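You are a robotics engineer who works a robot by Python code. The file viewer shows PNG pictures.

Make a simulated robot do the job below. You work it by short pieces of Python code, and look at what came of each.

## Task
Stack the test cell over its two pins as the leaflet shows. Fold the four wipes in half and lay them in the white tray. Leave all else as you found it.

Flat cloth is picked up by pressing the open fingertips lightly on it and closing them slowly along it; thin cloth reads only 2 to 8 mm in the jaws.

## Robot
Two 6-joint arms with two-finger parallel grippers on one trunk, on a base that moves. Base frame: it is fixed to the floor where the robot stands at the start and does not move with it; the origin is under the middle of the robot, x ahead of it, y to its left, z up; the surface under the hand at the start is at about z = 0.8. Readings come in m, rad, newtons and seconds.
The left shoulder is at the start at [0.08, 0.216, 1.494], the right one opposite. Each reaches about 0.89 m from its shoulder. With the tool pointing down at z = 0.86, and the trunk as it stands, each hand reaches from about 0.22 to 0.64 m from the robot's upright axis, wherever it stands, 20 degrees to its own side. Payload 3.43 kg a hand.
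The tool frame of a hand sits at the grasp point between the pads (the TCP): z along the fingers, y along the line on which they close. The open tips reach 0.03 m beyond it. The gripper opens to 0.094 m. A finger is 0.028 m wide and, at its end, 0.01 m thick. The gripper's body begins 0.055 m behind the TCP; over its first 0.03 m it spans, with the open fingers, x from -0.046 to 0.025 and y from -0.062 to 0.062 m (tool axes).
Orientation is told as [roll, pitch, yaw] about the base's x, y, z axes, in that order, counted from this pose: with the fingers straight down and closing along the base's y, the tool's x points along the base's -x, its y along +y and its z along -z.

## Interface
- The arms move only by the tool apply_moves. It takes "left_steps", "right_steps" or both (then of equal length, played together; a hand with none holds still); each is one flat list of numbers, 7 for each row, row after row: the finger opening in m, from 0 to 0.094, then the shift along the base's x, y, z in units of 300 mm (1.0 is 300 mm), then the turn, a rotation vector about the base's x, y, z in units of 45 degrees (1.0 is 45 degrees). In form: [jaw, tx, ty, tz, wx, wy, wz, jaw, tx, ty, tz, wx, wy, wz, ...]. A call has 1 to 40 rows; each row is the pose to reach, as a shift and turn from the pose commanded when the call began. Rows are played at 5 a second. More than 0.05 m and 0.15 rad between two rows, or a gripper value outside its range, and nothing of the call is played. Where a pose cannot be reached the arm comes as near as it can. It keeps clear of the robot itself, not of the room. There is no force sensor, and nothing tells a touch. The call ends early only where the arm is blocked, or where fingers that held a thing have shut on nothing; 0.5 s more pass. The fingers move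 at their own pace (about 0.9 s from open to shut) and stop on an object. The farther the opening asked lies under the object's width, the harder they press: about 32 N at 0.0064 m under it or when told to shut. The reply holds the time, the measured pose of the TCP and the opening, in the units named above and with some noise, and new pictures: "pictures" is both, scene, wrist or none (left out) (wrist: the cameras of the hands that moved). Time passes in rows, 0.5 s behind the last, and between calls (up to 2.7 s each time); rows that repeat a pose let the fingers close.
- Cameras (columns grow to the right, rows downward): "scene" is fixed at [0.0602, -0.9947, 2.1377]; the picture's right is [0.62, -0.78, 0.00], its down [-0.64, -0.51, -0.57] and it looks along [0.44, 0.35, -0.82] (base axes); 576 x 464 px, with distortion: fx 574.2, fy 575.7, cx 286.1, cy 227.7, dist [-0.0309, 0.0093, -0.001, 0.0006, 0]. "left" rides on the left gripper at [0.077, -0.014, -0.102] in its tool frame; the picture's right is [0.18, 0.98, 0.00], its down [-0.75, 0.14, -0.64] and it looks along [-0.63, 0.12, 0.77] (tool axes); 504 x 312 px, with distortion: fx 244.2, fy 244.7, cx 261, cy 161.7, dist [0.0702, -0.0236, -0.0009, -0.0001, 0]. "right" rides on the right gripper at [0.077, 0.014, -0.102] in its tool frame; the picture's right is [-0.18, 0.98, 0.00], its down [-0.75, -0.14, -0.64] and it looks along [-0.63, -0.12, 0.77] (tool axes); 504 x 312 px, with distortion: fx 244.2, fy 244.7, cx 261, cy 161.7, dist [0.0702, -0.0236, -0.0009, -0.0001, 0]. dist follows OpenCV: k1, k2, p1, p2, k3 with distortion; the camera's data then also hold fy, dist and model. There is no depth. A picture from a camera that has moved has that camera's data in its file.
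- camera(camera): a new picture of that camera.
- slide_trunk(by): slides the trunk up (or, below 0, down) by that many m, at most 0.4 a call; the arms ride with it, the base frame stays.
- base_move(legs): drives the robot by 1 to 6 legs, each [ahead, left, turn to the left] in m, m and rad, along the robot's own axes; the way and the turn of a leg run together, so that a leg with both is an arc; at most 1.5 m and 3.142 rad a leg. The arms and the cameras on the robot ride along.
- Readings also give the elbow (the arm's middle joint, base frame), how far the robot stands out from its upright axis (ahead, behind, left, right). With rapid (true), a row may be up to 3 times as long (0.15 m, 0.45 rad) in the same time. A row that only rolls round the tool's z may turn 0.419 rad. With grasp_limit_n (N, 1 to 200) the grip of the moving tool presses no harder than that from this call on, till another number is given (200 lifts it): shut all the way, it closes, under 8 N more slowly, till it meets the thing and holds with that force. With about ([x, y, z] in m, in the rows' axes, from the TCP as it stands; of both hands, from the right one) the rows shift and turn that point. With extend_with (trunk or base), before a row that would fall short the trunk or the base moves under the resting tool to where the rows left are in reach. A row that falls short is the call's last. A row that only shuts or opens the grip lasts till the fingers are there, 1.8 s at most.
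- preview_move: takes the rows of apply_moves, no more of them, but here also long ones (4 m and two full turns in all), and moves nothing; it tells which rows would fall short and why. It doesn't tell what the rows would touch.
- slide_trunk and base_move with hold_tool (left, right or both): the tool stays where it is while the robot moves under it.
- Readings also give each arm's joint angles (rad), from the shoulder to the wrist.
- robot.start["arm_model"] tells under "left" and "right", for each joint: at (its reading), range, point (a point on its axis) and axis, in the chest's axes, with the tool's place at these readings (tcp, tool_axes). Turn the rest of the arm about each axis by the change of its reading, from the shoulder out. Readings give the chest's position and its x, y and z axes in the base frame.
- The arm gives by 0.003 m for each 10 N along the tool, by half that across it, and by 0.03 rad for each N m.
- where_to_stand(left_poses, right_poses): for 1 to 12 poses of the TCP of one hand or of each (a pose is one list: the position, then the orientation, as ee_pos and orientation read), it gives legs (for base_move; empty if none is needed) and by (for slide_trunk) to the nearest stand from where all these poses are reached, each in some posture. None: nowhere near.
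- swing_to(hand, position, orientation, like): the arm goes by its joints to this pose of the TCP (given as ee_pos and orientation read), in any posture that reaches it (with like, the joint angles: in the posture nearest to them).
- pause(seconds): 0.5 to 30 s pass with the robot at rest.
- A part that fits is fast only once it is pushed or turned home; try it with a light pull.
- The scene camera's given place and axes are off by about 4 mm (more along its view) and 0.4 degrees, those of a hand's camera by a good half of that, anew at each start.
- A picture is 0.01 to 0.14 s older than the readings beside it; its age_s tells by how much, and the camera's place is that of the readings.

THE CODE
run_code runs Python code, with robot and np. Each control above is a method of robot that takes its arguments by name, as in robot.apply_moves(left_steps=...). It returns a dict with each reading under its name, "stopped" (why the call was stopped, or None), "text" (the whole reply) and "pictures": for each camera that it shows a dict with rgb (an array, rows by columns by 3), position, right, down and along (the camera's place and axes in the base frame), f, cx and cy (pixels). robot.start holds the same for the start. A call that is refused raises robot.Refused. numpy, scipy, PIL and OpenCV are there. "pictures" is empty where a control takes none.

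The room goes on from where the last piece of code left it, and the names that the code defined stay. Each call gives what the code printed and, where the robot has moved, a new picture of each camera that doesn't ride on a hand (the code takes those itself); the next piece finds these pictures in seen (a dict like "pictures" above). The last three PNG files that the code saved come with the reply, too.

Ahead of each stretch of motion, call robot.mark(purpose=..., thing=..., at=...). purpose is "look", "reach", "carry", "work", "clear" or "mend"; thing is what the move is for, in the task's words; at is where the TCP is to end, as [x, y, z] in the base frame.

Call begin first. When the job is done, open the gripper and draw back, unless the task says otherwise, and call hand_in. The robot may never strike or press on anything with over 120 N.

Request:
begin()

```text
The code runs in /workdir/runs/start0.
t: 0.0
left_ee_pos: [0.5763, -0.0886, 1.0431]
left_orientation: [0.0, 0.0, 0.0]
left_opening: 0.0941
left_joint angles: [-0.55, 0.702, 0.0, 1.007, 0.0, -1.71, 0.55]
left_elbow: [0.304, 0.078, 1.241]
right_ee_pos: [0.3308, -0.4079, 1.0272]
right_orientation: [0.002, -0.002, -0.002]
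right_opening: 0.0941
right_joint angles: [0.656, -0.066, 0.0, 2.079, 0.003, -2.014, -0.653]
right_elbow: [0.09, -0.224, 1.13]
trunk travel left (down, up): [-0.825, 0.015]
robot x, y, heading: [0.0014, 0.0014, -0.003]
stands out: [0.63, 0.33, 0.31, 0.47]
chest position: [0.0003, -0.0002, 1.4938]
chest axes: [[1.0, 0.0, -0.0002], [0.0, 1.0, 0.0001], [0.0002, -0.0001, 1.0]]
at 0 s; pictures: scene
```

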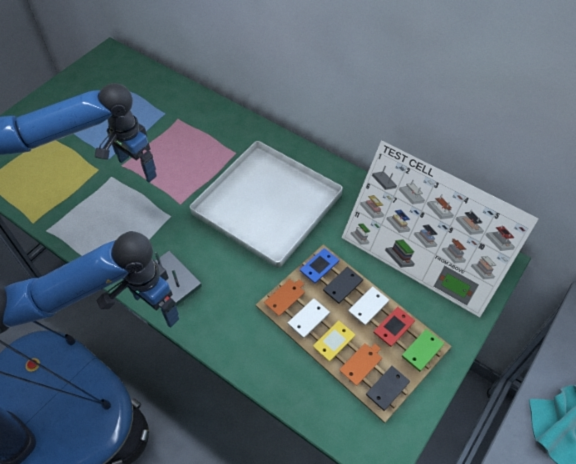

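```python
from PIL import Image
import cv2, json
print(robot.start.keys())
print(robot.start['arm_model'])
P={}
for c in ['scene','left','right']:
    r=robot.camera(camera=c)
    p=r['pictures'][c]; P[c]=p
    print(c,{k:v for k,v in p.items() if k!='rgb'})
    im=Image.fromarray(p['rgb']); im=im.resize((im.width*3,im.height*3),Image.LANCZOS); im.save(f'{c}.png')
print(r['text'])
```

```text
dict_keys(['stopped', 'text', 't', 'left_ee_pos', 'left_orientation', 'left_opening', 'left_joint angles', 'left_elbow', 'right_ee_pos', 'right_orientation', 'right_opening', 'right_joint angles', 'right_elbow', 'trunk travel left (down, up)', 'robot x, y, heading', 'stands out', 'chest position', 'chest axes', 'pictures', 'arm_model'])
{'left': {'at': [-0.54995, 0.70232, 0.0, 1.00688, -0.00035, -1.70972, 0.54978], 'range': [[-1.8675, 1.8675], [-1.15192, 2.16421], [0.0, 0.0], [0.03491, 2.56563], [-2.86234, 2.86234], [-2.00713, 2.00713], [-3.00197, 3.00197]], 'point': [[0.0797, 0.2158, 0.1021], [0.0797, 0.2158, 0.0002], [0.1396, 0.1791, -0.0828], [0.3034, 0.0786, -0.2525], [0.3936, 0.0233, -0.2751], [0.5759, -0.0885, -0.2453], [0.5759, -0.0884, -0.3153]], 'axis': [[-0.0002, 0.0001, 1.0], [-0.5227, -0.8525, 0.0], [0.0, 0.0, 0.0], [-0.5227, -0.8525, 0.0], [-0.8443, 0.5177, -0.1382], [-0.5227, -0.8525, -0.0003], [0.0001, -0.0004, 1.0]], 'slides': [False, False, False, False, False, False, False], 'tcp': [0.5759, -0.0884, -0.4503], 'tool_axes': [[-1.0, 0.0002, 0.0001], [0.0002, 1.0, 0.0004], [-0.0001, 0.0004, -1.0]]}, 'right': {'at': [0.65607, -0.06615, 0.0, 2.07956, 0.00297, -2.01341, -0.65275], 'range': [[-1.8675, 1.8675], [-1.15192, 2.16421], [0.0, 0.0], [0.03491, 2.56563], [-2.86234, 2.86234], [-2.00713, 2.00713], [-3.00197, 3.00197]], 'point': [[0.0797, -0.2155, 0.1021], [0.0797, -0.2155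, 0.0002], [0.074, -0.2111, -0.1082], [0.09, -0.2234, -0.3638], [0.1754, -0.2891, -0.3537], [0.33, -0.4081, -0.2612], [0.3301, -0.408, -0.3312]], 'axis': [[0.0002, -0.0001, -1.0], [-0.61, -0.7924, 0.0], [0.0, 0.0, 0.0], [-0.61, -0.7924, 0.0], [0.716, -0.5512, 0.4284], [-0.609, -0.7932, -0.0027], [0.0017, 0.0021, -1.0]], 'slides': [False, False, False, False, False, False, False], 'tcp': [0.3303, -0.4077, -0.4662], 'tool_axes': [[-1.0, 0.002, -0.0017], [0.002, 1.0, 0.0021], [0.0017, 0.0021, -1.0]]}}
scene {'position': array([ 0.0602, -0.9947,  2.1377]), 'right': array([ 0.6245, -0.781 ,  0.    ]), 'down': array([-0.6433, -0.5144, -0.567 ]), 'along': array([ 0.4429,  0.3541, -0.8237]), 'f': 574.2, 'cx': 286.1, 'cy': 227.7, 'fy': 575.7, 'dist': array([-0.0309,  0.0093, -0.001 ,  0.0006,  0.    ]), 'model': 'radial', 'age_s': 0.096}
left {'position': array([ 0.4993, -0.1036,  1.1451]), 'right': array([-0.184 ,  0.9829,  0.0014]), 'down': array([0.7529, 0.1401, 0.643 ]), 'along': array([ 0.6319,  0.1194, -0.7658]), 'f': 244.2, 'cx': 261.0, 'cy': 161.7, 'fy': 244.7, 'dist': array([ 0.0702, -0.0236, -0.0009, -0.0001,  0.    ]), 'model': 'radial', 'age_s': 0.041}
right {'position': array([ 0.254 , -0.3935,  1.1291]), 'right': array([0.1858, 0.9825, 0.0036]), 'down': array([ 0.7515, -0.1445,  0.6437]), 'along': array([ 0.6331, -0.1169, -0.7653]), 'f': 244.2, 'cx': 261.0, 'cy': 161.7, 'fy': 244.7, 'dist': array([ 0.0702, -0.0236, -0.0009, -0.0001,  0.    ]), 'model': 'radial', 'age_s': 0.023}
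taken
at 0 s; pictures: scene.png, left.png, right.png
```

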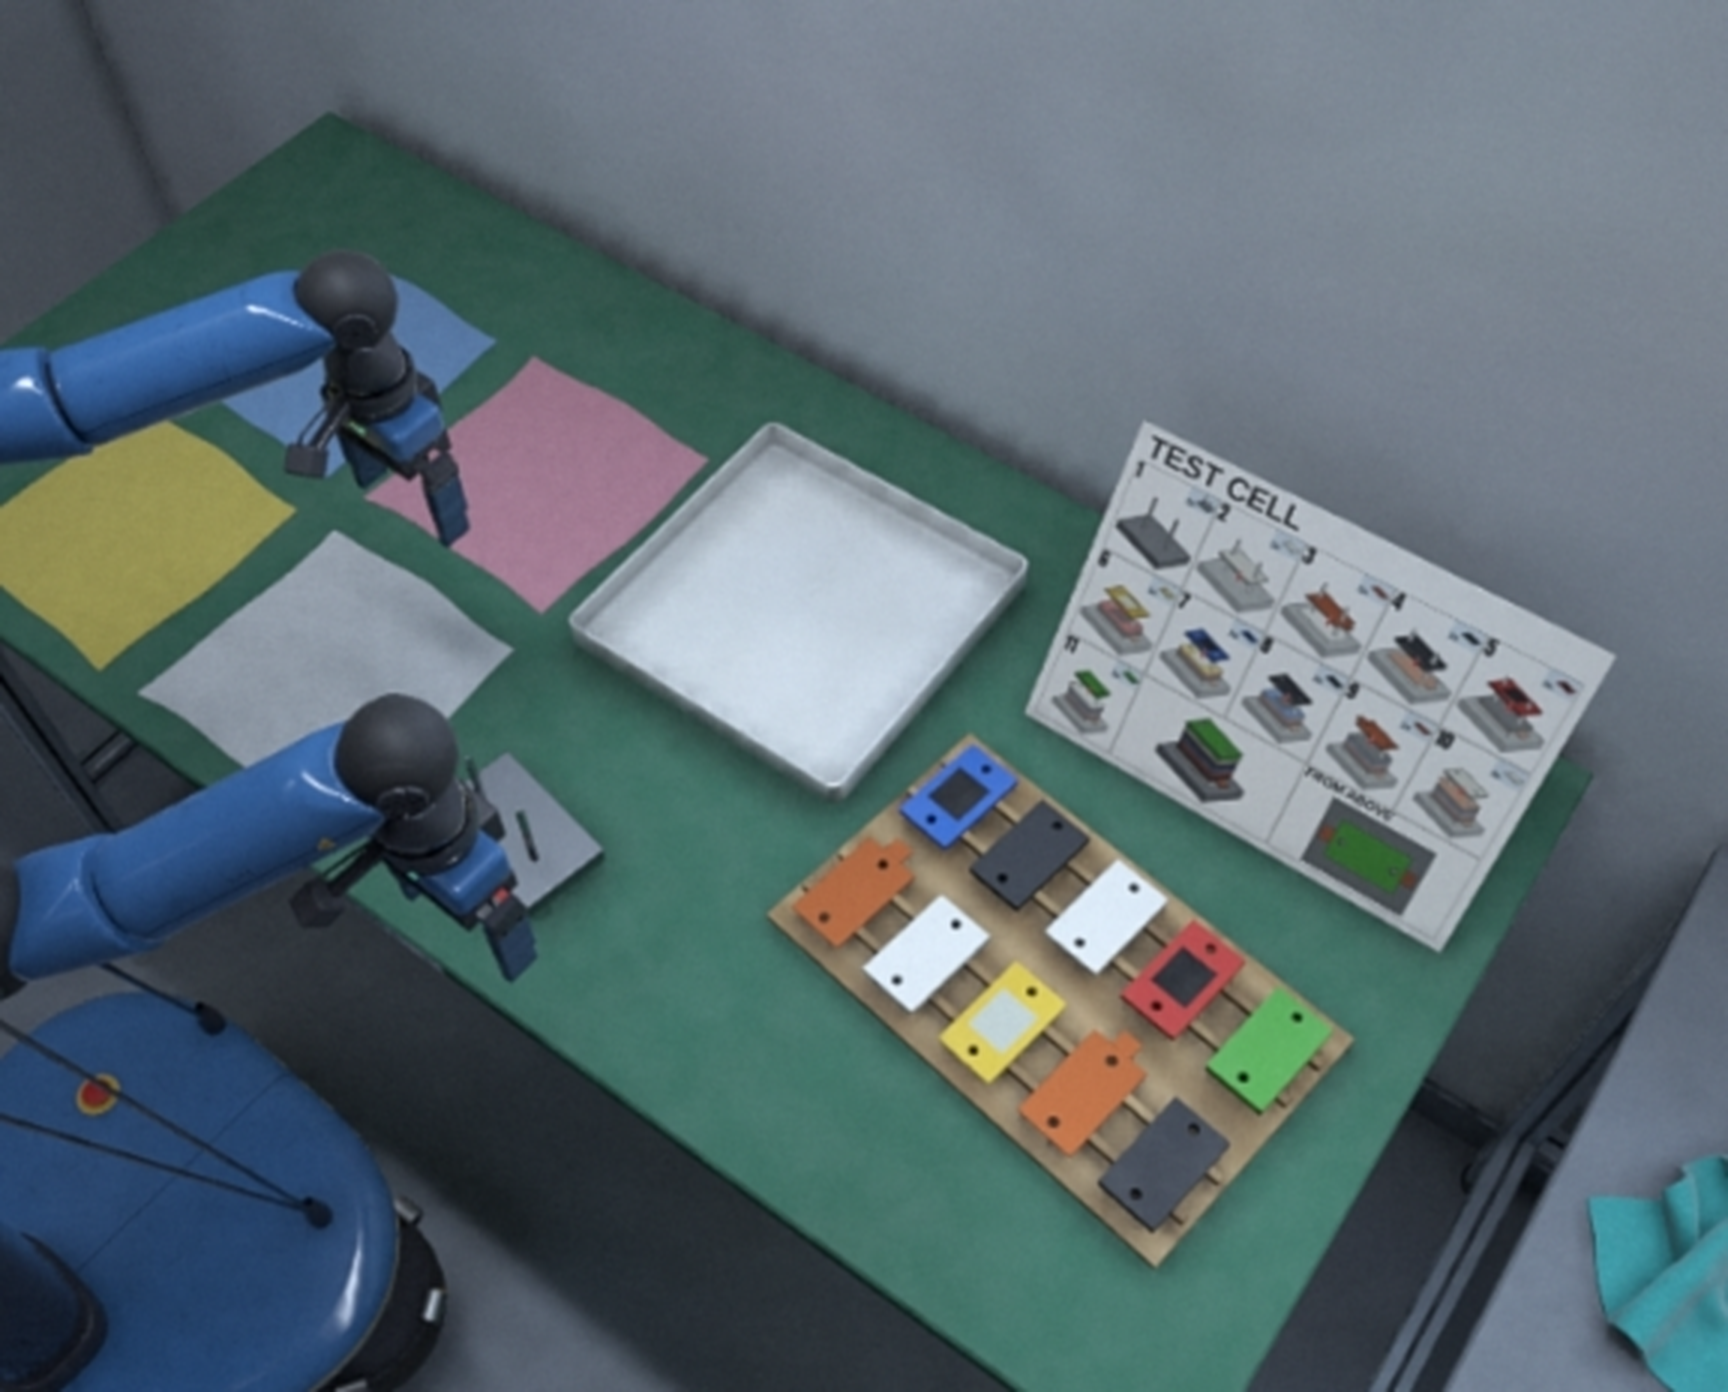

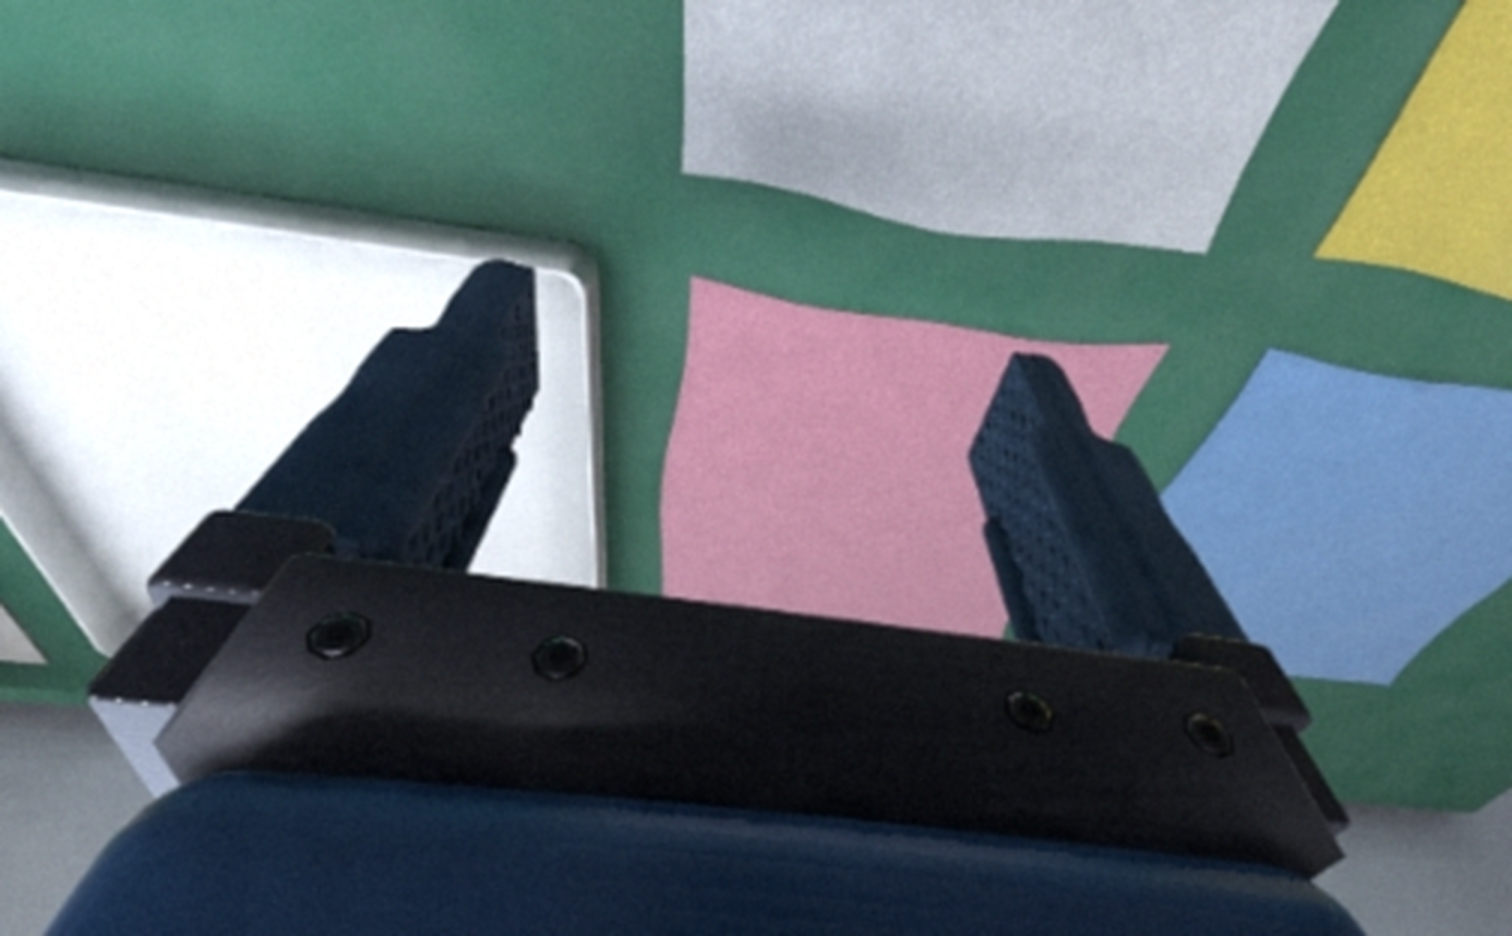

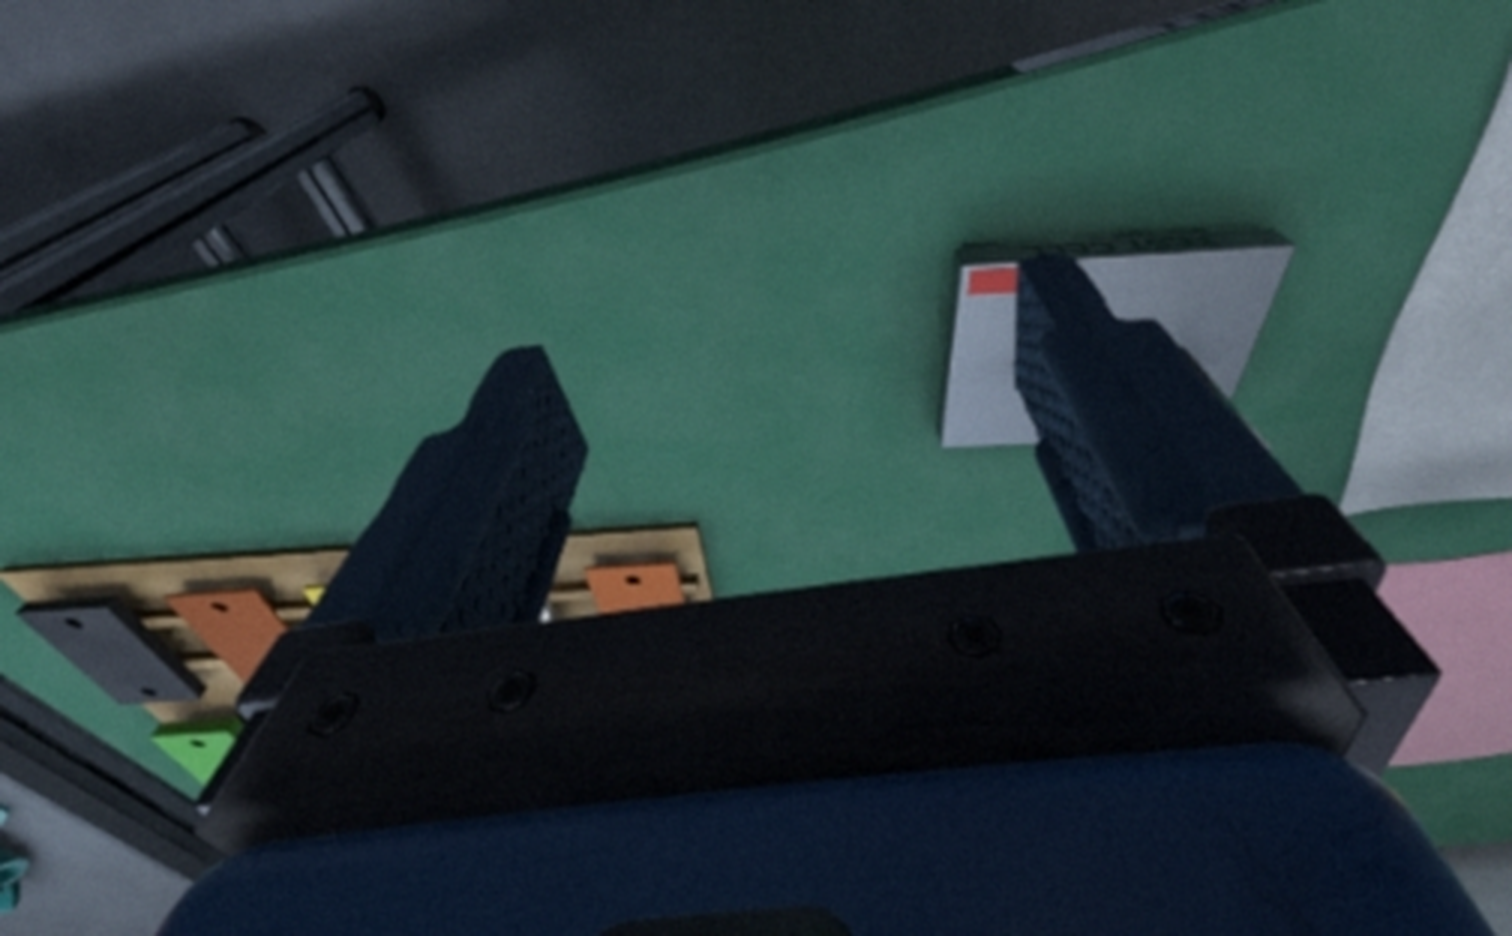

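```python
def avg(c,n=8):
    acc=0
    for i in range(n):
        p=robot.camera(camera=c)['pictures'][c]
        acc=acc+p['rgb'].astype(float)
    p=dict(p); p['rgb']=acc/n
    return p
def Kof(p): return np.array([[p['f'],0,p['cx']],[0,p['fy'],p['cy']],[0,0,1.]])
def Rof(p): return np.array([p['right'],p['down'],p['along']])
def ray(p,uv):
    uv=np.array(uv,float).reshape(-1,1,2)
    n=cv2.undistortPoints(uv,Kof(p),np.array(p['dist'])).reshape(-1,2)
    d=np.c_[n,np.ones(len(n))]@Rof(p)
    return d
def bp(p,uv,z):
    d=ray(p,uv); o=np.array(p['position'])
    t=(z-o[2])/d[:,2]
    return o+d*t[:,None]
def proj(p,X):
    X=np.array(X,float).reshape(-1,3)
    c=(X-np.array(p['position']))@Rof(p).T
    x=c[:,0]/c[:,2]; y=c[:,1]/c[:,2]
    k1,k2,p1,p2,k3=p['dist']
    r2=x*x+y*y; s=1+k1*r2+k2*r2*r2+k3*r2**3
    xd=x*s+2*p1*x*y+p2*(r2+2*x*x); yd=y*s+p1*(r2+2*y*y)+2*p2*x*y
    return np.c_[p['f']*xd+p['cx'],p['fy']*yd+p['cy']]
def save(a,name,s=1):
    a=np.clip(a,0,255).astype(np.uint8)
    if s!=1: a=cv2.resize(a,None,fx=s,fy=s,interpolation=cv2.INTER_CUBIC)
    Image.fromarray(a).save(name)
def crop(p,u0,v0,u1,v1,s,name):
    a=p['rgb'][v0:v1,u0:u1].astype(np.float32)
    a=cv2.resize(a,None,fx=s,fy=s,interpolation=cv2.INTER_LANCZOS4)
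    save(a,name)
def ortho(p,x0,x1,y0,y1,z,res,name=None,grid=0.05):
    # picture up = +x, picture left = +y
    xs=np.arange(x1,x0,-res); ys=np.arange(y1,y0,-res)
    X,Y=np.meshgrid(xs,ys,indexing='ij')
    uv=proj(p,np.c_[X.ravel(),Y.ravel(),np.full(X.size,z)]).astype(np.float32)
    a=cv2.remap(p['rgb'].astype(np.float32),uv[:,0].reshape(X.shape),uv[:,1].reshape(X.shape),cv2.INTER_CUBIC)
    a=np.ascontiguousarray(np.clip(a,0,255).astype(np.uint8))
    b=a.copy()
    if grid:
        for x in np.arange(np.ceil(x0/grid)*grid,x1,grid):
            r=int(round((x1-x)/res)); cv2.line(b,(0,r),(b.shape[1],r),(255,255,0),1); cv2.putText(a,f'{x:.2f}',(2,r-2),0,0.45,(255,255,0),1); cv2.putText(b,f'{x:.2f}',(2,r-2),0,0.45,(255,255,0),1)
        for y in np.arange(np.ceil(y0/grid)*grid,y1,grid):
            c=int(round((y1-y)/res)); cv2.line(b,(c,0),(c,b.shape[0]),(255,255,0),1); cv2.putText(a,f'{y:.2f}',(c+2,12),0,0.4,(255,255,0),1); cv2.putText(b,f'{y:.2f}',(c+2,12),0,0.4,(255,255,0),1)
        a=cv2.addWeighted(a,0.7,b,0.3,0)
    if name: save(a,name)
    return a
S0=avg('scene',24)
L0=avg('left',6); R0=avg('right',6)
src=np.float32([[1144,421],[1615,657],[1440,951],[1027,712]])/3-1/3
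H=cv2.getPerspectiveTransform(np.float32([[0,0],[1600,0],[1600,1130],[0,1130]]),src)
a=cv2.warpPerspective(S0['rgb'].astype(np.float32),H,(1600,1130),flags=cv2.INTER_LANCZOS4|cv2.WARP_INVERSE_MAP)
save((a-20)*1.4,'leaf.png')
ortho(S0,0.2,1.05,-1.05,0.55,0.8,0.001,'ortho.png',0.1)
crop(S0,245,235,460,430,7,'board.png')
```

```text
at 0 s; pictures: leaf.png, ortho.png, board.png
```

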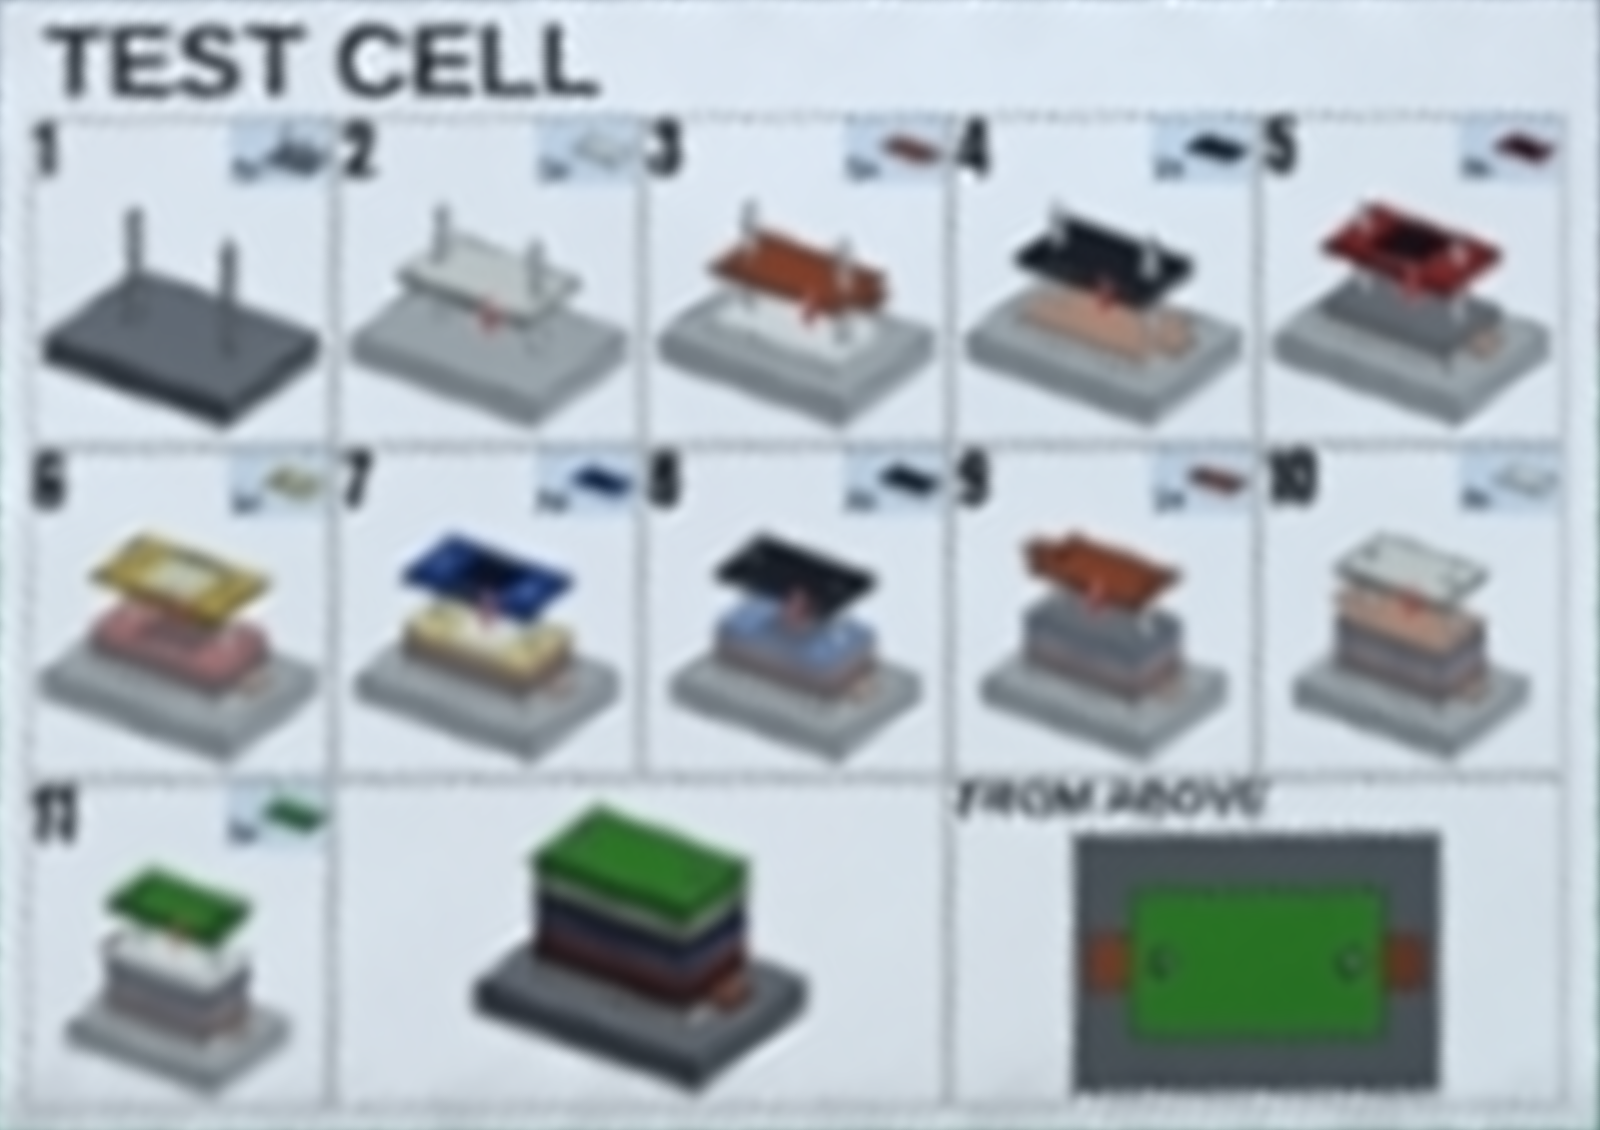

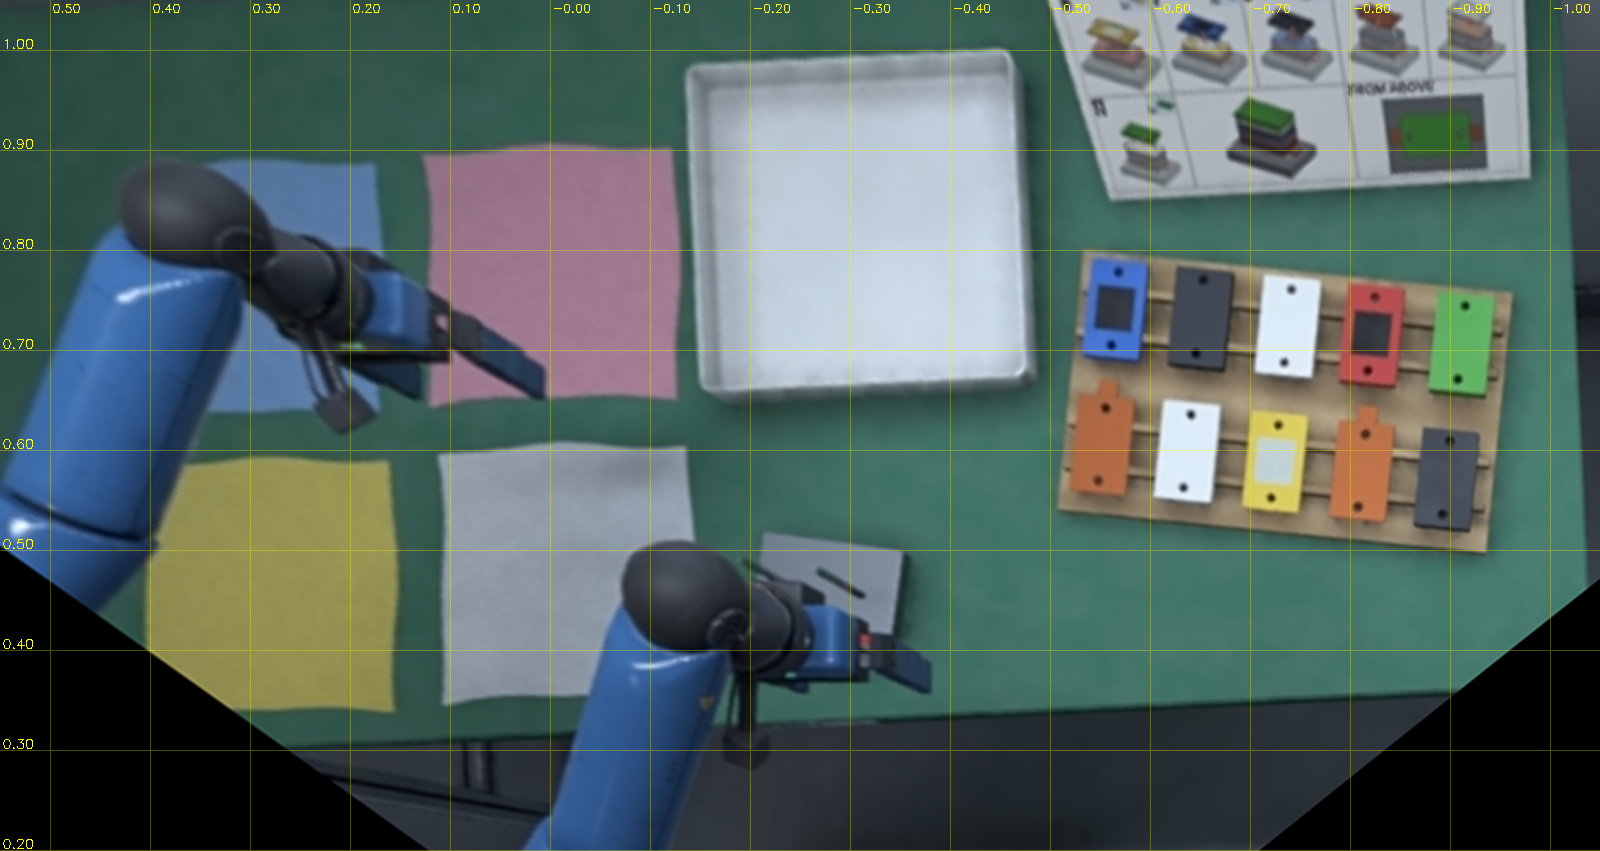

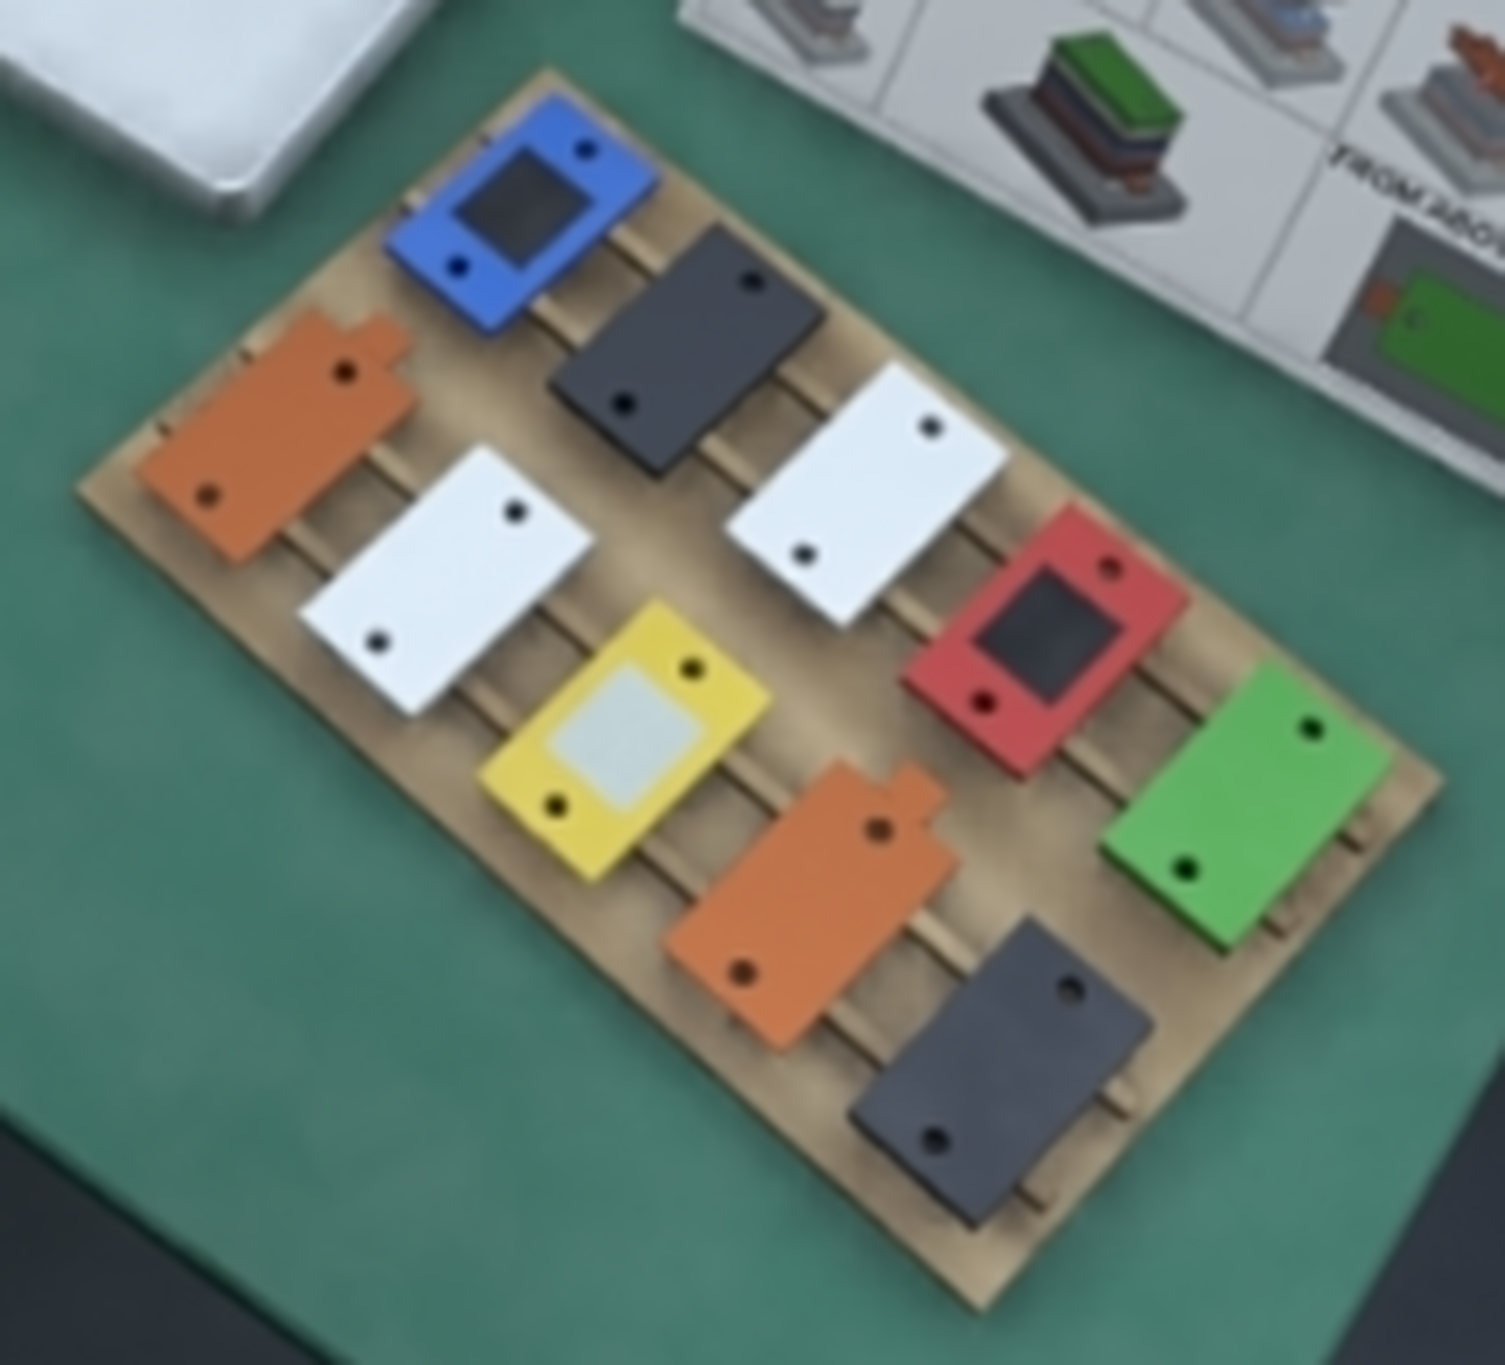

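```python
np.set_printoptions(precision=4,suppress=True,linewidth=150)
holes7={'cu1':[(207,496),(345,372)],'w1':[(377,641),(515,512)],'yel':[(555,806),(692,668)],'cu2':[(742,973),(878,830)],'k1':[(935,1140),(1070,990)],
'blue':[(458,266),(586,149)],'k2':[(624,403),(752,281)],'w2':[(804,554),(931,427)],'red':[(984,702),(1110,568)],'green':[(1185,868),(1311,728)]}
holesS={k:(np.array(v)+0.5)/7-0.5+[245,235] for k,v in holes7.items()}
for k,v in holesS.items():
    X=bp(S0,v,0.82); d=X[1]-X[0]
    print(k,X.mean(0),np.linalg.norm(d),np.degrees(np.arctan2(d[1],d[0])))
def tri(obs):
    A=np.zeros((3,3)); b=np.zeros(3)
    for p,uv in obs:
        d=ray(p,uv)[0]; d/=np.linalg.norm(d); M=np.eye(3)-np.outer(d,d); A+=M; b+=M@np.array(p['position'])
    X=np.linalg.solve(A,b)
    return X,[ (proj(p,X)[0]-np.array(uv)).round(2) for p,uv in obs]
f3=lambda u,v:((u+.5)/3-.5,(v+.5)/3-.5)
print('cu1 hole',tri([(S0,holesS['cu1'][0]),(R0,f3(633,580))]))
print('cu2 hole',tri([(S0,holesS['cu2'][0]),(R0,f3(219,607))]))
print('k1 hole',tri([(S0,holesS['k1'][0]),(R0,f3(73,623))]))
print('base corner',tri([(S0,f3(603,850)),(R0,f3(942,446))]))
print('white corner',tri([(S0,f3(513,650)),(L0,f3(682,173)),(R0,f3(1340,516))]))
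print('white corner2',tri([(S0,f3(333,532)),(L0,f3(1207,253))]))
print('pink corner',tri([(S0,f3(541,611)),(L0,f3(692,276))]))
print('yellow corner',tri([(S0,f3(296,511)),(L0,f3(1313,257))]))
for z in (0.2,0.25,0.3,0.35): print(z,bp(S0,[f3(210,1020),f3(320,1212),f3(97,1095),f3(395,1270),f3(140,993)],z))
print('legs',bp(R0,[f3(370,100),f3(245,130)],0.0), bp(S0,[f3(100,810),f3(90,770)],0.1))
crop(S0,0,200,220,464,5,'base.png')
```

```text
cu1 [ 0.5979 -0.5582  0.82  ] 0.07199082882357521 -6.106172015516112
w1 [ 0.5913 -0.642   0.82  ] 0.07190096704452846 -6.289768545031456
yel [ 0.5811 -0.7283  0.82  ] 0.07244797454152758 -5.61024295242075
cu2 [ 0.5721 -0.8139  0.82  ] 0.07186651084157565 -5.868100424711987
k1 [ 0.5649 -0.8971  0.82  ] 0.07190702722898831 -5.82379765499741
blue [ 0.7319 -0.5709  0.82  ] 0.07234860868475557 -5.635656341042394
k2 [ 0.7239 -0.6543  0.82  ] 0.07241801378428143 -5.770669188384874
w2 [ 0.7146 -0.7413  0.82  ] 0.07206758613684724 -5.856155653446284
red [ 0.7069 -0.8236  0.82  ] 0.07242439855521449 -5.582251535315382
green [ 0.6984 -0.9121  0.82  ] 0.07252428820609601 -5.932258465354618
cu1 hole (array([ 0.5676, -0.5498,  0.8142]), [array([ 0.06, -1.5 ]), array([-1.33, -1.48])])
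cu2 hole (array([ 0.542 , -0.808 ,  0.8132]), [array([ 0.37, -1.37]), array([-1.14, -1.38])])
k1 hole (array([ 0.5321, -0.8925,  0.8201]), [array([ 0.39, -1.26]), array([-1.08, -1.25])])
base corner (array([ 0.4965, -0.3572,  0.8169]), [array([-0.34, -1.79]), array([-2.43, -1.81])])
white corner (array([ 0.6093, -0.1292,  0.7986]), [array([-0.1 , -2.29]), array([-0.24, -3.06]), array([-2.68, -1.02])])
white corner2 (array([0.6282, 0.1769, 0.7175]), [array([ 0.81, -0.24]), array([ 1.36, -1.05])])
pink corner (array([ 0.6592, -0.1195,  0.7942]), [array([ 0.59, -0.86]), array([ 0.2 , -2.04])])
yellow corner (array([0.631 , 0.2574, 0.69  ]), [array([-0.43, -0.19]), array([-1.06,  0.16])])
0.2 [[ 0.226   0.1447  0.2   ]
 [ 0.1532 -0.1368  0.2   ]
 [ 0.0796  0.1745  0.2   ]
 [ 0.1623 -0.2513  0.2   ]
 [ 0.1946  0.2397  0.2   ]]
0.25 [[ 0.2217  0.1153  0.25  ]
 [ 0.1508 -0.159   0.25  ]
 [ 0.0791  0.1444  0.25  ]
 [ 0.1596 -0.2705  0.25  ]
 [ 0.1912  0.2078  0.25  ]]
0.3 [[ 0.2174  0.0859  0.3   ]
 [ 0.1484 -0.1811  0.3   ]
 [ 0.0786  0.1142  0.3   ]
 [ 0.157  -0.2897  0.3   ]
 [ 0.1877  0.176   0.3   ]]
0.35 [[ 0.2131  0.0565  0.35  ]
 [ 0.146  -0.2033  0.35  ]
 [ 0.0781  0.084   0.35  ]
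 [ 0.1544 -0.3089  0.35  ]
 [ 0.1842  0.1441  0.35  ]]
legs [[ 0.4078 -0.9926  0.    ]
 [ 0.4139 -1.1812  0.    ]] [[0.339  0.5661 0.1   ]
 [0.3704 0.6299 0.1   ]]
at 0 s; pictures: base.png
```

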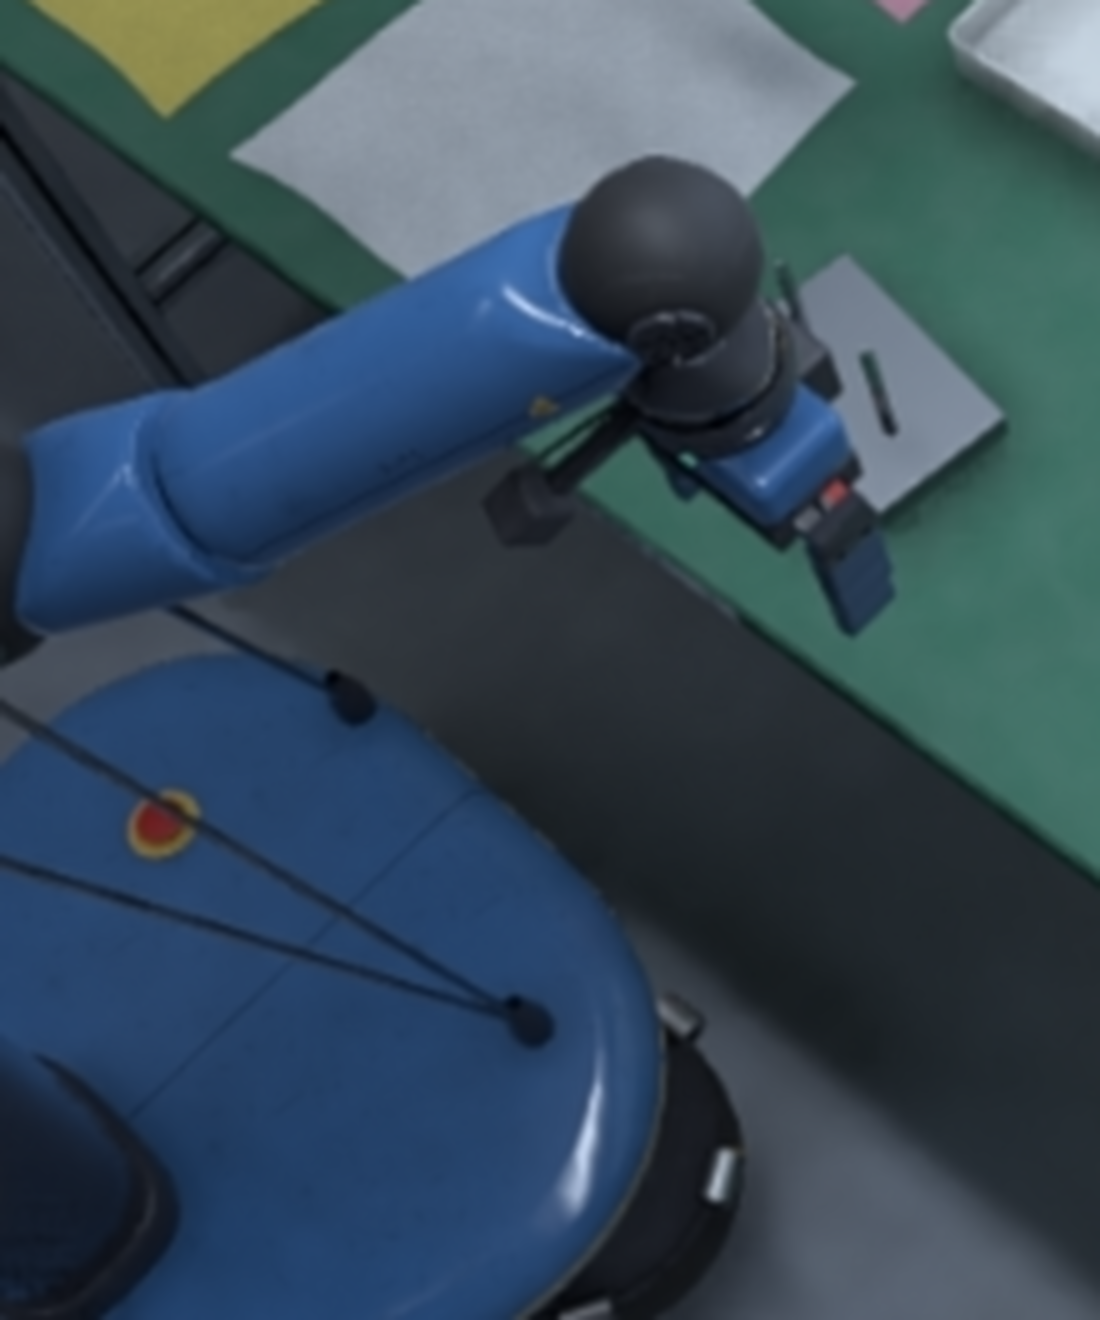

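```python
from scipy.spatial.transform import Rotation as Rot, Slerp
from scipy.optimize import least_squares
AM=robot.start['arm_model']
RD=np.diag([-1.,1,-1])
def Rtool(rpy): return Rot.from_euler('xyz',rpy).as_matrix()@RD
def rpyof(R): return Rot.from_matrix(R@RD.T).as_euler('xyz')
def fk(h,q):
    m=AM[h]; R=np.eye(3); t=np.zeros(3); pts=[]
    for i in range(7):
        a=np.array(m['axis'][i]); p=np.array(m['point'][i]); pts.append(R@p+t)
        if np.linalg.norm(a)<.5: continue
        Ri=Rot.from_rotvec(a/np.linalg.norm(a)*(q[i]-m['at'][i])).as_matrix()
        t=t+R@(p-Ri@p); R=R@Ri
    return R@np.array(m['tcp'])+t, R@np.array(m['tool_axes']).T, pts
idx=[0,1,3,4,5,6]
def ik(h,chest,hd,pos,R,q0=None):
    Rc=Rot.from_euler('z',hd).as_matrix()
    pl=Rc.T@(np.array(pos)-chest); Rl=Rc.T@R
    rg=np.array(AM[h]['range'])[idx]
    q0=np.array(AM[h]['at'] if q0 is None else q0,float)
    def f(x):
        q=np.zeros(7); q[idx]=x; p,Rr,_=fk(h,q)
        return np.r_[p-pl,0.3*Rot.from_matrix(Rr@Rl.T).as_rotvec()]
    s=least_squares(f,np.clip(q0[idx],rg[:,0]+1e-4,rg[:,1]-1e-4),bounds=(rg[:,0],rg[:,1]))
    q=np.zeros(7); q[idx]=s.x
    return q,np.linalg.norm(s.fun)
for chest in ([0.12,-0.40,1.38],[0.10,-0.42,1.35],[0.12,-0.45,1.40]):
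    print(chest)
    for n,pos,yaw in [('green',[.70,-.912,.835],-.1),('greenup',[.70,-.912,.95],-.1),('blue',[.735,-.57,.835],-.1),('cu1',[.6,-.558,.835],-.1),('k1',[.565,-.897,.835],-.1),('pin+',[.45,-.28,.84],1.45),('pin+up',[.45,-.28,.95],1.45),('pin-',[.45,-.28,.84],-1.69),('pin-up',[.45,-.28,.95],-1.69)]:
        q,e=ik('right',np.array(chest),0,pos,Rtool([0,0,yaw])); print('  ',n,q.round(2),round(e,4),(fk('right',q)[2][3]+chest).round(2))
print(bp(S0,[f3(534,857)],0.816),bp(S0,[f3(603,850),f3(507,754)],0.816))
print(bp(R0,[f3(942,446),f3(962,265),f3(1293,246),f3(968,270),f3(968,294)],0.816))
```

```text
[0.12, -0.4, 1.38]
   green [ 0.54  0.78  0.    0.56  0.   -1.34 -0.43] 0.0 [ 0.44 -0.76  1.15]
   greenup [ 0.54  0.7   0.    1.07  0.   -1.77 -0.43] 0.0 [ 0.43 -0.75  1.13]
   blue [-0.08  0.55  0.    0.97  0.   -1.53  0.18] 0.0 [ 0.42 -0.6   1.09]
   cu1 [-0.14  0.13  0.    1.6   0.   -1.73  0.24] 0.0 [ 0.28 -0.6   1.03]
   k1 [ 0.66  0.3   0.    1.38 -0.   -1.67 -0.56] 0.0 [ 0.31 -0.7   1.04]
   pin+ [-0.93  0.17  0.    1.56  0.   -1.73 -0.52] 0.0 [ 0.26 -0.54  1.03]
   pin+up [-0.93  0.22  0.    1.82  0.   -2.01 -0.52] 0.0142 [ 0.27 -0.52  1.03]
   pin- [-0.93  0.17  0.    1.56  0.   -1.73  2.62] 0.0 [ 0.26 -0.54  1.03]
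   pin-up [-0.93  0.22  0.    1.82  0.   -2.01  2.62] 0.0142 [ 0.27 -0.52  1.03]
[0.1, -0.42, 1.35]
   green [ 0.49  0.77  0.    0.68  0.   -1.45 -0.39] 0.0 [ 0.43 -0.77  1.12]
   greenup [ 0.49  0.74  0.    1.09  0.   -1.83 -0.39] 0.0 [ 0.42 -0.76  1.11]
   blue [-0.12  0.62  0.    0.95  0.   -1.57  0.22] 0.0 [ 0.42 -0.61  1.08]
   cu1 [-0.18  0.2   0.    1.6   0.   -1.8   0.28] 0.0 [ 0.29 -0.62  1.  ]
   k1 [ 0.6   0.31  0.    1.45 -0.   -1.76 -0.5 ] 0.0 [ 0.3  -0.72  1.02]
   pin+ [-0.92  0.26  0.    1.54  0.   -1.8  -0.53] 0.0 [ 0.26 -0.53  1.01]
   pin+up [-0.92  0.31  0.    1.76  0.   -2.01 -0.53] 0.0278 [ 0.27 -0.52  1.02]
   pin- [-0.92  0.26  0.    1.54  0.   -1.8   2.61] 0.0 [ 0.26 -0.53  1.01]
   pin-up [-0.92  0.31  0.    1.76  0.   -2.01  2.61] 0.0279 [ 0.27 -0.52  1.02]
[0.12, -0.45, 1.4]
   green [ 0.46  0.67  0.    0.7   0.   -1.37 -0.36] 0.0 [ 0.43 -0.78  1.14]
   greenup [ 0.46  0.62  0.    1.16  0.   -1.78 -0.36] 0.0 [ 0.41 -0.77  1.13]
   blue [-0.18  0.6   0.    0.83  0.   -1.43  0.28] 0.0 [ 0.43 -0.62  1.12]
   cu1 [-0.26  0.16  0.    1.5   0.   -1.66  0.36] 0.0 [ 0.29 -0.64  1.05]
   k1 [ 0.56  0.21  0.    1.43  0.   -1.64 -0.46] 0.0 [ 0.3  -0.73  1.05]
   pin+ [-1.    0.29  0.    1.33  0.   -1.63 -0.45] 0.0 [ 0.28 -0.55  1.06]
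   pin+up [-1.    0.33  0.    1.63  0.   -1.96 -0.45] 0.0 [ 0.28 -0.54  1.07]
   pin- [-1.    0.29  0.    1.33  0.   -1.63  2.69] 0.0 [ 0.28 -0.55  1.06]
   pin-up [-1.    0.33  0.    1.63  0.   -1.96  2.69] 0.0 [ 0.28 -0.54  1.07]
[[ 0.4507 -0.3189  0.816 ]] [[ 0.4935 -0.3612  0.816 ]
 [ 0.5111 -0.2248  0.816 ]]
[[ 0.5016 -0.3535  0.816 ]
 [ 0.4026 -0.3403  0.816 ]
 [ 0.4226 -0.2023  0.816 ]
 [ 0.4054 -0.3378  0.816 ]
 [ 0.4169 -0.338   0.816 ]]
at 0 s; pictures: none, as the robot has not moved
```

```python
def avg(c,n=8):
    ps=[robot.camera(camera=c)['pictures'][c] for i in range(n)]
    p=dict(ps[-1]); p['rgb']=np.mean([q['rgb'].astype(float) for q in ps],0)
    p['sd']=np.std([q['position'] for q in ps],0)
    p['position']=np.mean([q['position'] for q in ps],0)
    U,_,Vt=np.linalg.svd(np.mean([Rof(q) for q in ps],0)); R=U@Vt
    p['right'],p['down'],p['along']=R
    return p
CMD={}
def sync(r,hands=('left','right')):
    for h in hands:
        j=CMD[h][6] if h in CMD else 0.094
        CMD[h]=np.r_[r[h+'_ee_pos'],r[h+'_orientation'],j]
sync(robot.start)
def W(p,rpy,jaw,v=0.04,T=0): 
    if np.isscalar(rpy): rpy=[0,0,rpy]
    return (np.r_[p,rpy,jaw].astype(float),v,T)
def plan(wps,win=2.0):
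    # wps: {hand:[W,...]} equal lengths; gives {hand: rows x 7 absolute poses}
    hs=list(wps); n=len(wps[hs[0]]); pts={h:np.array([CMD[h]]+[w[0] for w in wps[h]]) for h in hs}
    ts=[0]
    for i in range(n):
        d=1e-3
        for h in hs:
            a,b=pts[h][i],pts[h][i+1]
            ang=max(Rot.from_matrix(Rtool(b[3:6])@Rtool(a[3:6]).T).magnitude(),np.linalg.norm(b[3:6]-a[3:6]))
            d=max(d,np.linalg.norm(b[:3]-a[:3])/wps[h][i][1],ang/0.14,wps[h][i][2])
        ts.append(ts[-1]+d)
    N=int(np.ceil(ts[-1]+win-1e-6)); tt=np.arange(1,N+1)*(ts[-1]+win)/N
    off=np.linspace(-win,0,21)
    out={}
    for h in hs:
        out[h]=np.array([[np.interp(t+off,ts,pts[h][:,k]).mean() for k in range(7)] for t in tt])
        out[h][-1]=pts[h][-1]
    return out
def torows(h,A):
    c=CMD[h]; R0=Rtool(c[3:6]); rows=[]
    for a in A:
        w=Rot.from_matrix(Rtool(a[3:6])@R0.T).as_rotvec()
        rows+= [float(np.clip(a[6],0,0.094))]+list((a[:3]-c[:3])/0.3)+list(w/(np.pi/4))
    return [float(x) for x in rows]
LAST={}
def show(r,hands=('left','right')):
    print('t',r['t'],'stopped',r['stopped'])
    for h in hands:
        print(' ',h,np.array(r[h+'_ee_pos']),np.array(r[h+'_orientation']),r[h+'_opening'],'err mm',((np.array(r[h+'_ee_pos'])-CMD[h][:3])*1000).round(1),'q',np.array(r[h+'_joint angles']).round(2))
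def play(A,**kw):
    global LAST
    N=len(next(iter(A.values())))
    for s in range(0,N,40):
        args={h+'_steps':torows(h,A[h][s:s+40]) for h in A}
        r=robot.apply_moves(**args,**kw); LAST=r
        for h in A: CMD[h]=A[h][s:s+40][-1].copy()
        if r['stopped']:
            print(r['text']); break
    show(r,list(A))
    if r['stopped']: raise RuntimeError('stopped: '+str(r['stopped']))
    return r
def go(win=2.0,kw={},**wps): return play(plan(wps,win),**kw)
def prev(win=2.0,**wps):
    A=plan(wps,win); print('rows',len(next(iter(A.values()))))
    r=robot.preview_move(**{h+'_steps':torows(h,A[h][:40]) for h in A}); print(r['text'])
YP=np.radians(82)
wl=[W([0.50,0.20,1.10],0.4,0.094,0.045),W([0.32,0.53,1.13],0.8,0.094,0.045)]
wr=[W([0.39,-0.35,1.025],0.65,0.094),W([0.46,-0.29,1.02],YP,0.094)]
prev(left=wl,right=wr)
```

```text
rows 18
left hand would fall short: row 5, 6, 7, 8, 9, 10, 11, 12, 13, 14, 15, 16, 17, 18 (row 5: joint 5 at its end (1 is at the shoulder); short by 0.007 m and 0.017 rad; no clear posture reaches the last pose from here; it does with the base -0.141 m ahead and -0.141 to the left; it does with the tool turned by [0.524, 0.0, 0.0] rad about the base axes; with extend_with the robot looks for a place from which the rows are in reach)
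at 0 s; pictures: scene
```

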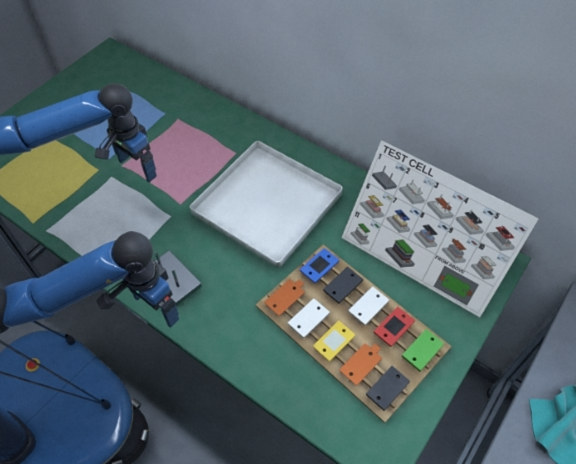

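```python
wl=[W([0.52,0.22,1.045],0.0,0.094,0.045),W([0.34,0.53,1.045],0.0,0.094,0.045)]
wr=[W([0.39,-0.35,1.015],0.65,0.094),W([0.46,-0.29,1.01],YP,0.094)]
A=plan(dict(left=wl,right=wr))
pv=robot.preview_move(left_steps=torows('left',A['left']),right_steps=torows('right',A['right'])); print(pv['text'])
if 'fall short' not in pv['text'] or 'no row' in pv['text'].lower():
    robot.mark(purpose='look',thing='the two pins',at=[0.46,-0.29,1.01])
    r=play(A)
    Va=avg('right',6); save(Va['rgb'],'a.png',3); print(Va['sd'])
```

```text
left hand would fall short: row 10, 11, 12, 13, 14, 15, 16 (row 10: joint 5 at its end (1 is at the shoulder); short by 0.012 m and 0.0 rad; no clear posture reaches the last pose from here; it does with the base -0.1 m ahead and 0.0 to the left; it does with the tool turned by [0.192, 0.192, 0.0] rad about the base axes; with extend_with the robot looks for a place from which the rows are in reach)
at 0 s; pictures: scene
```

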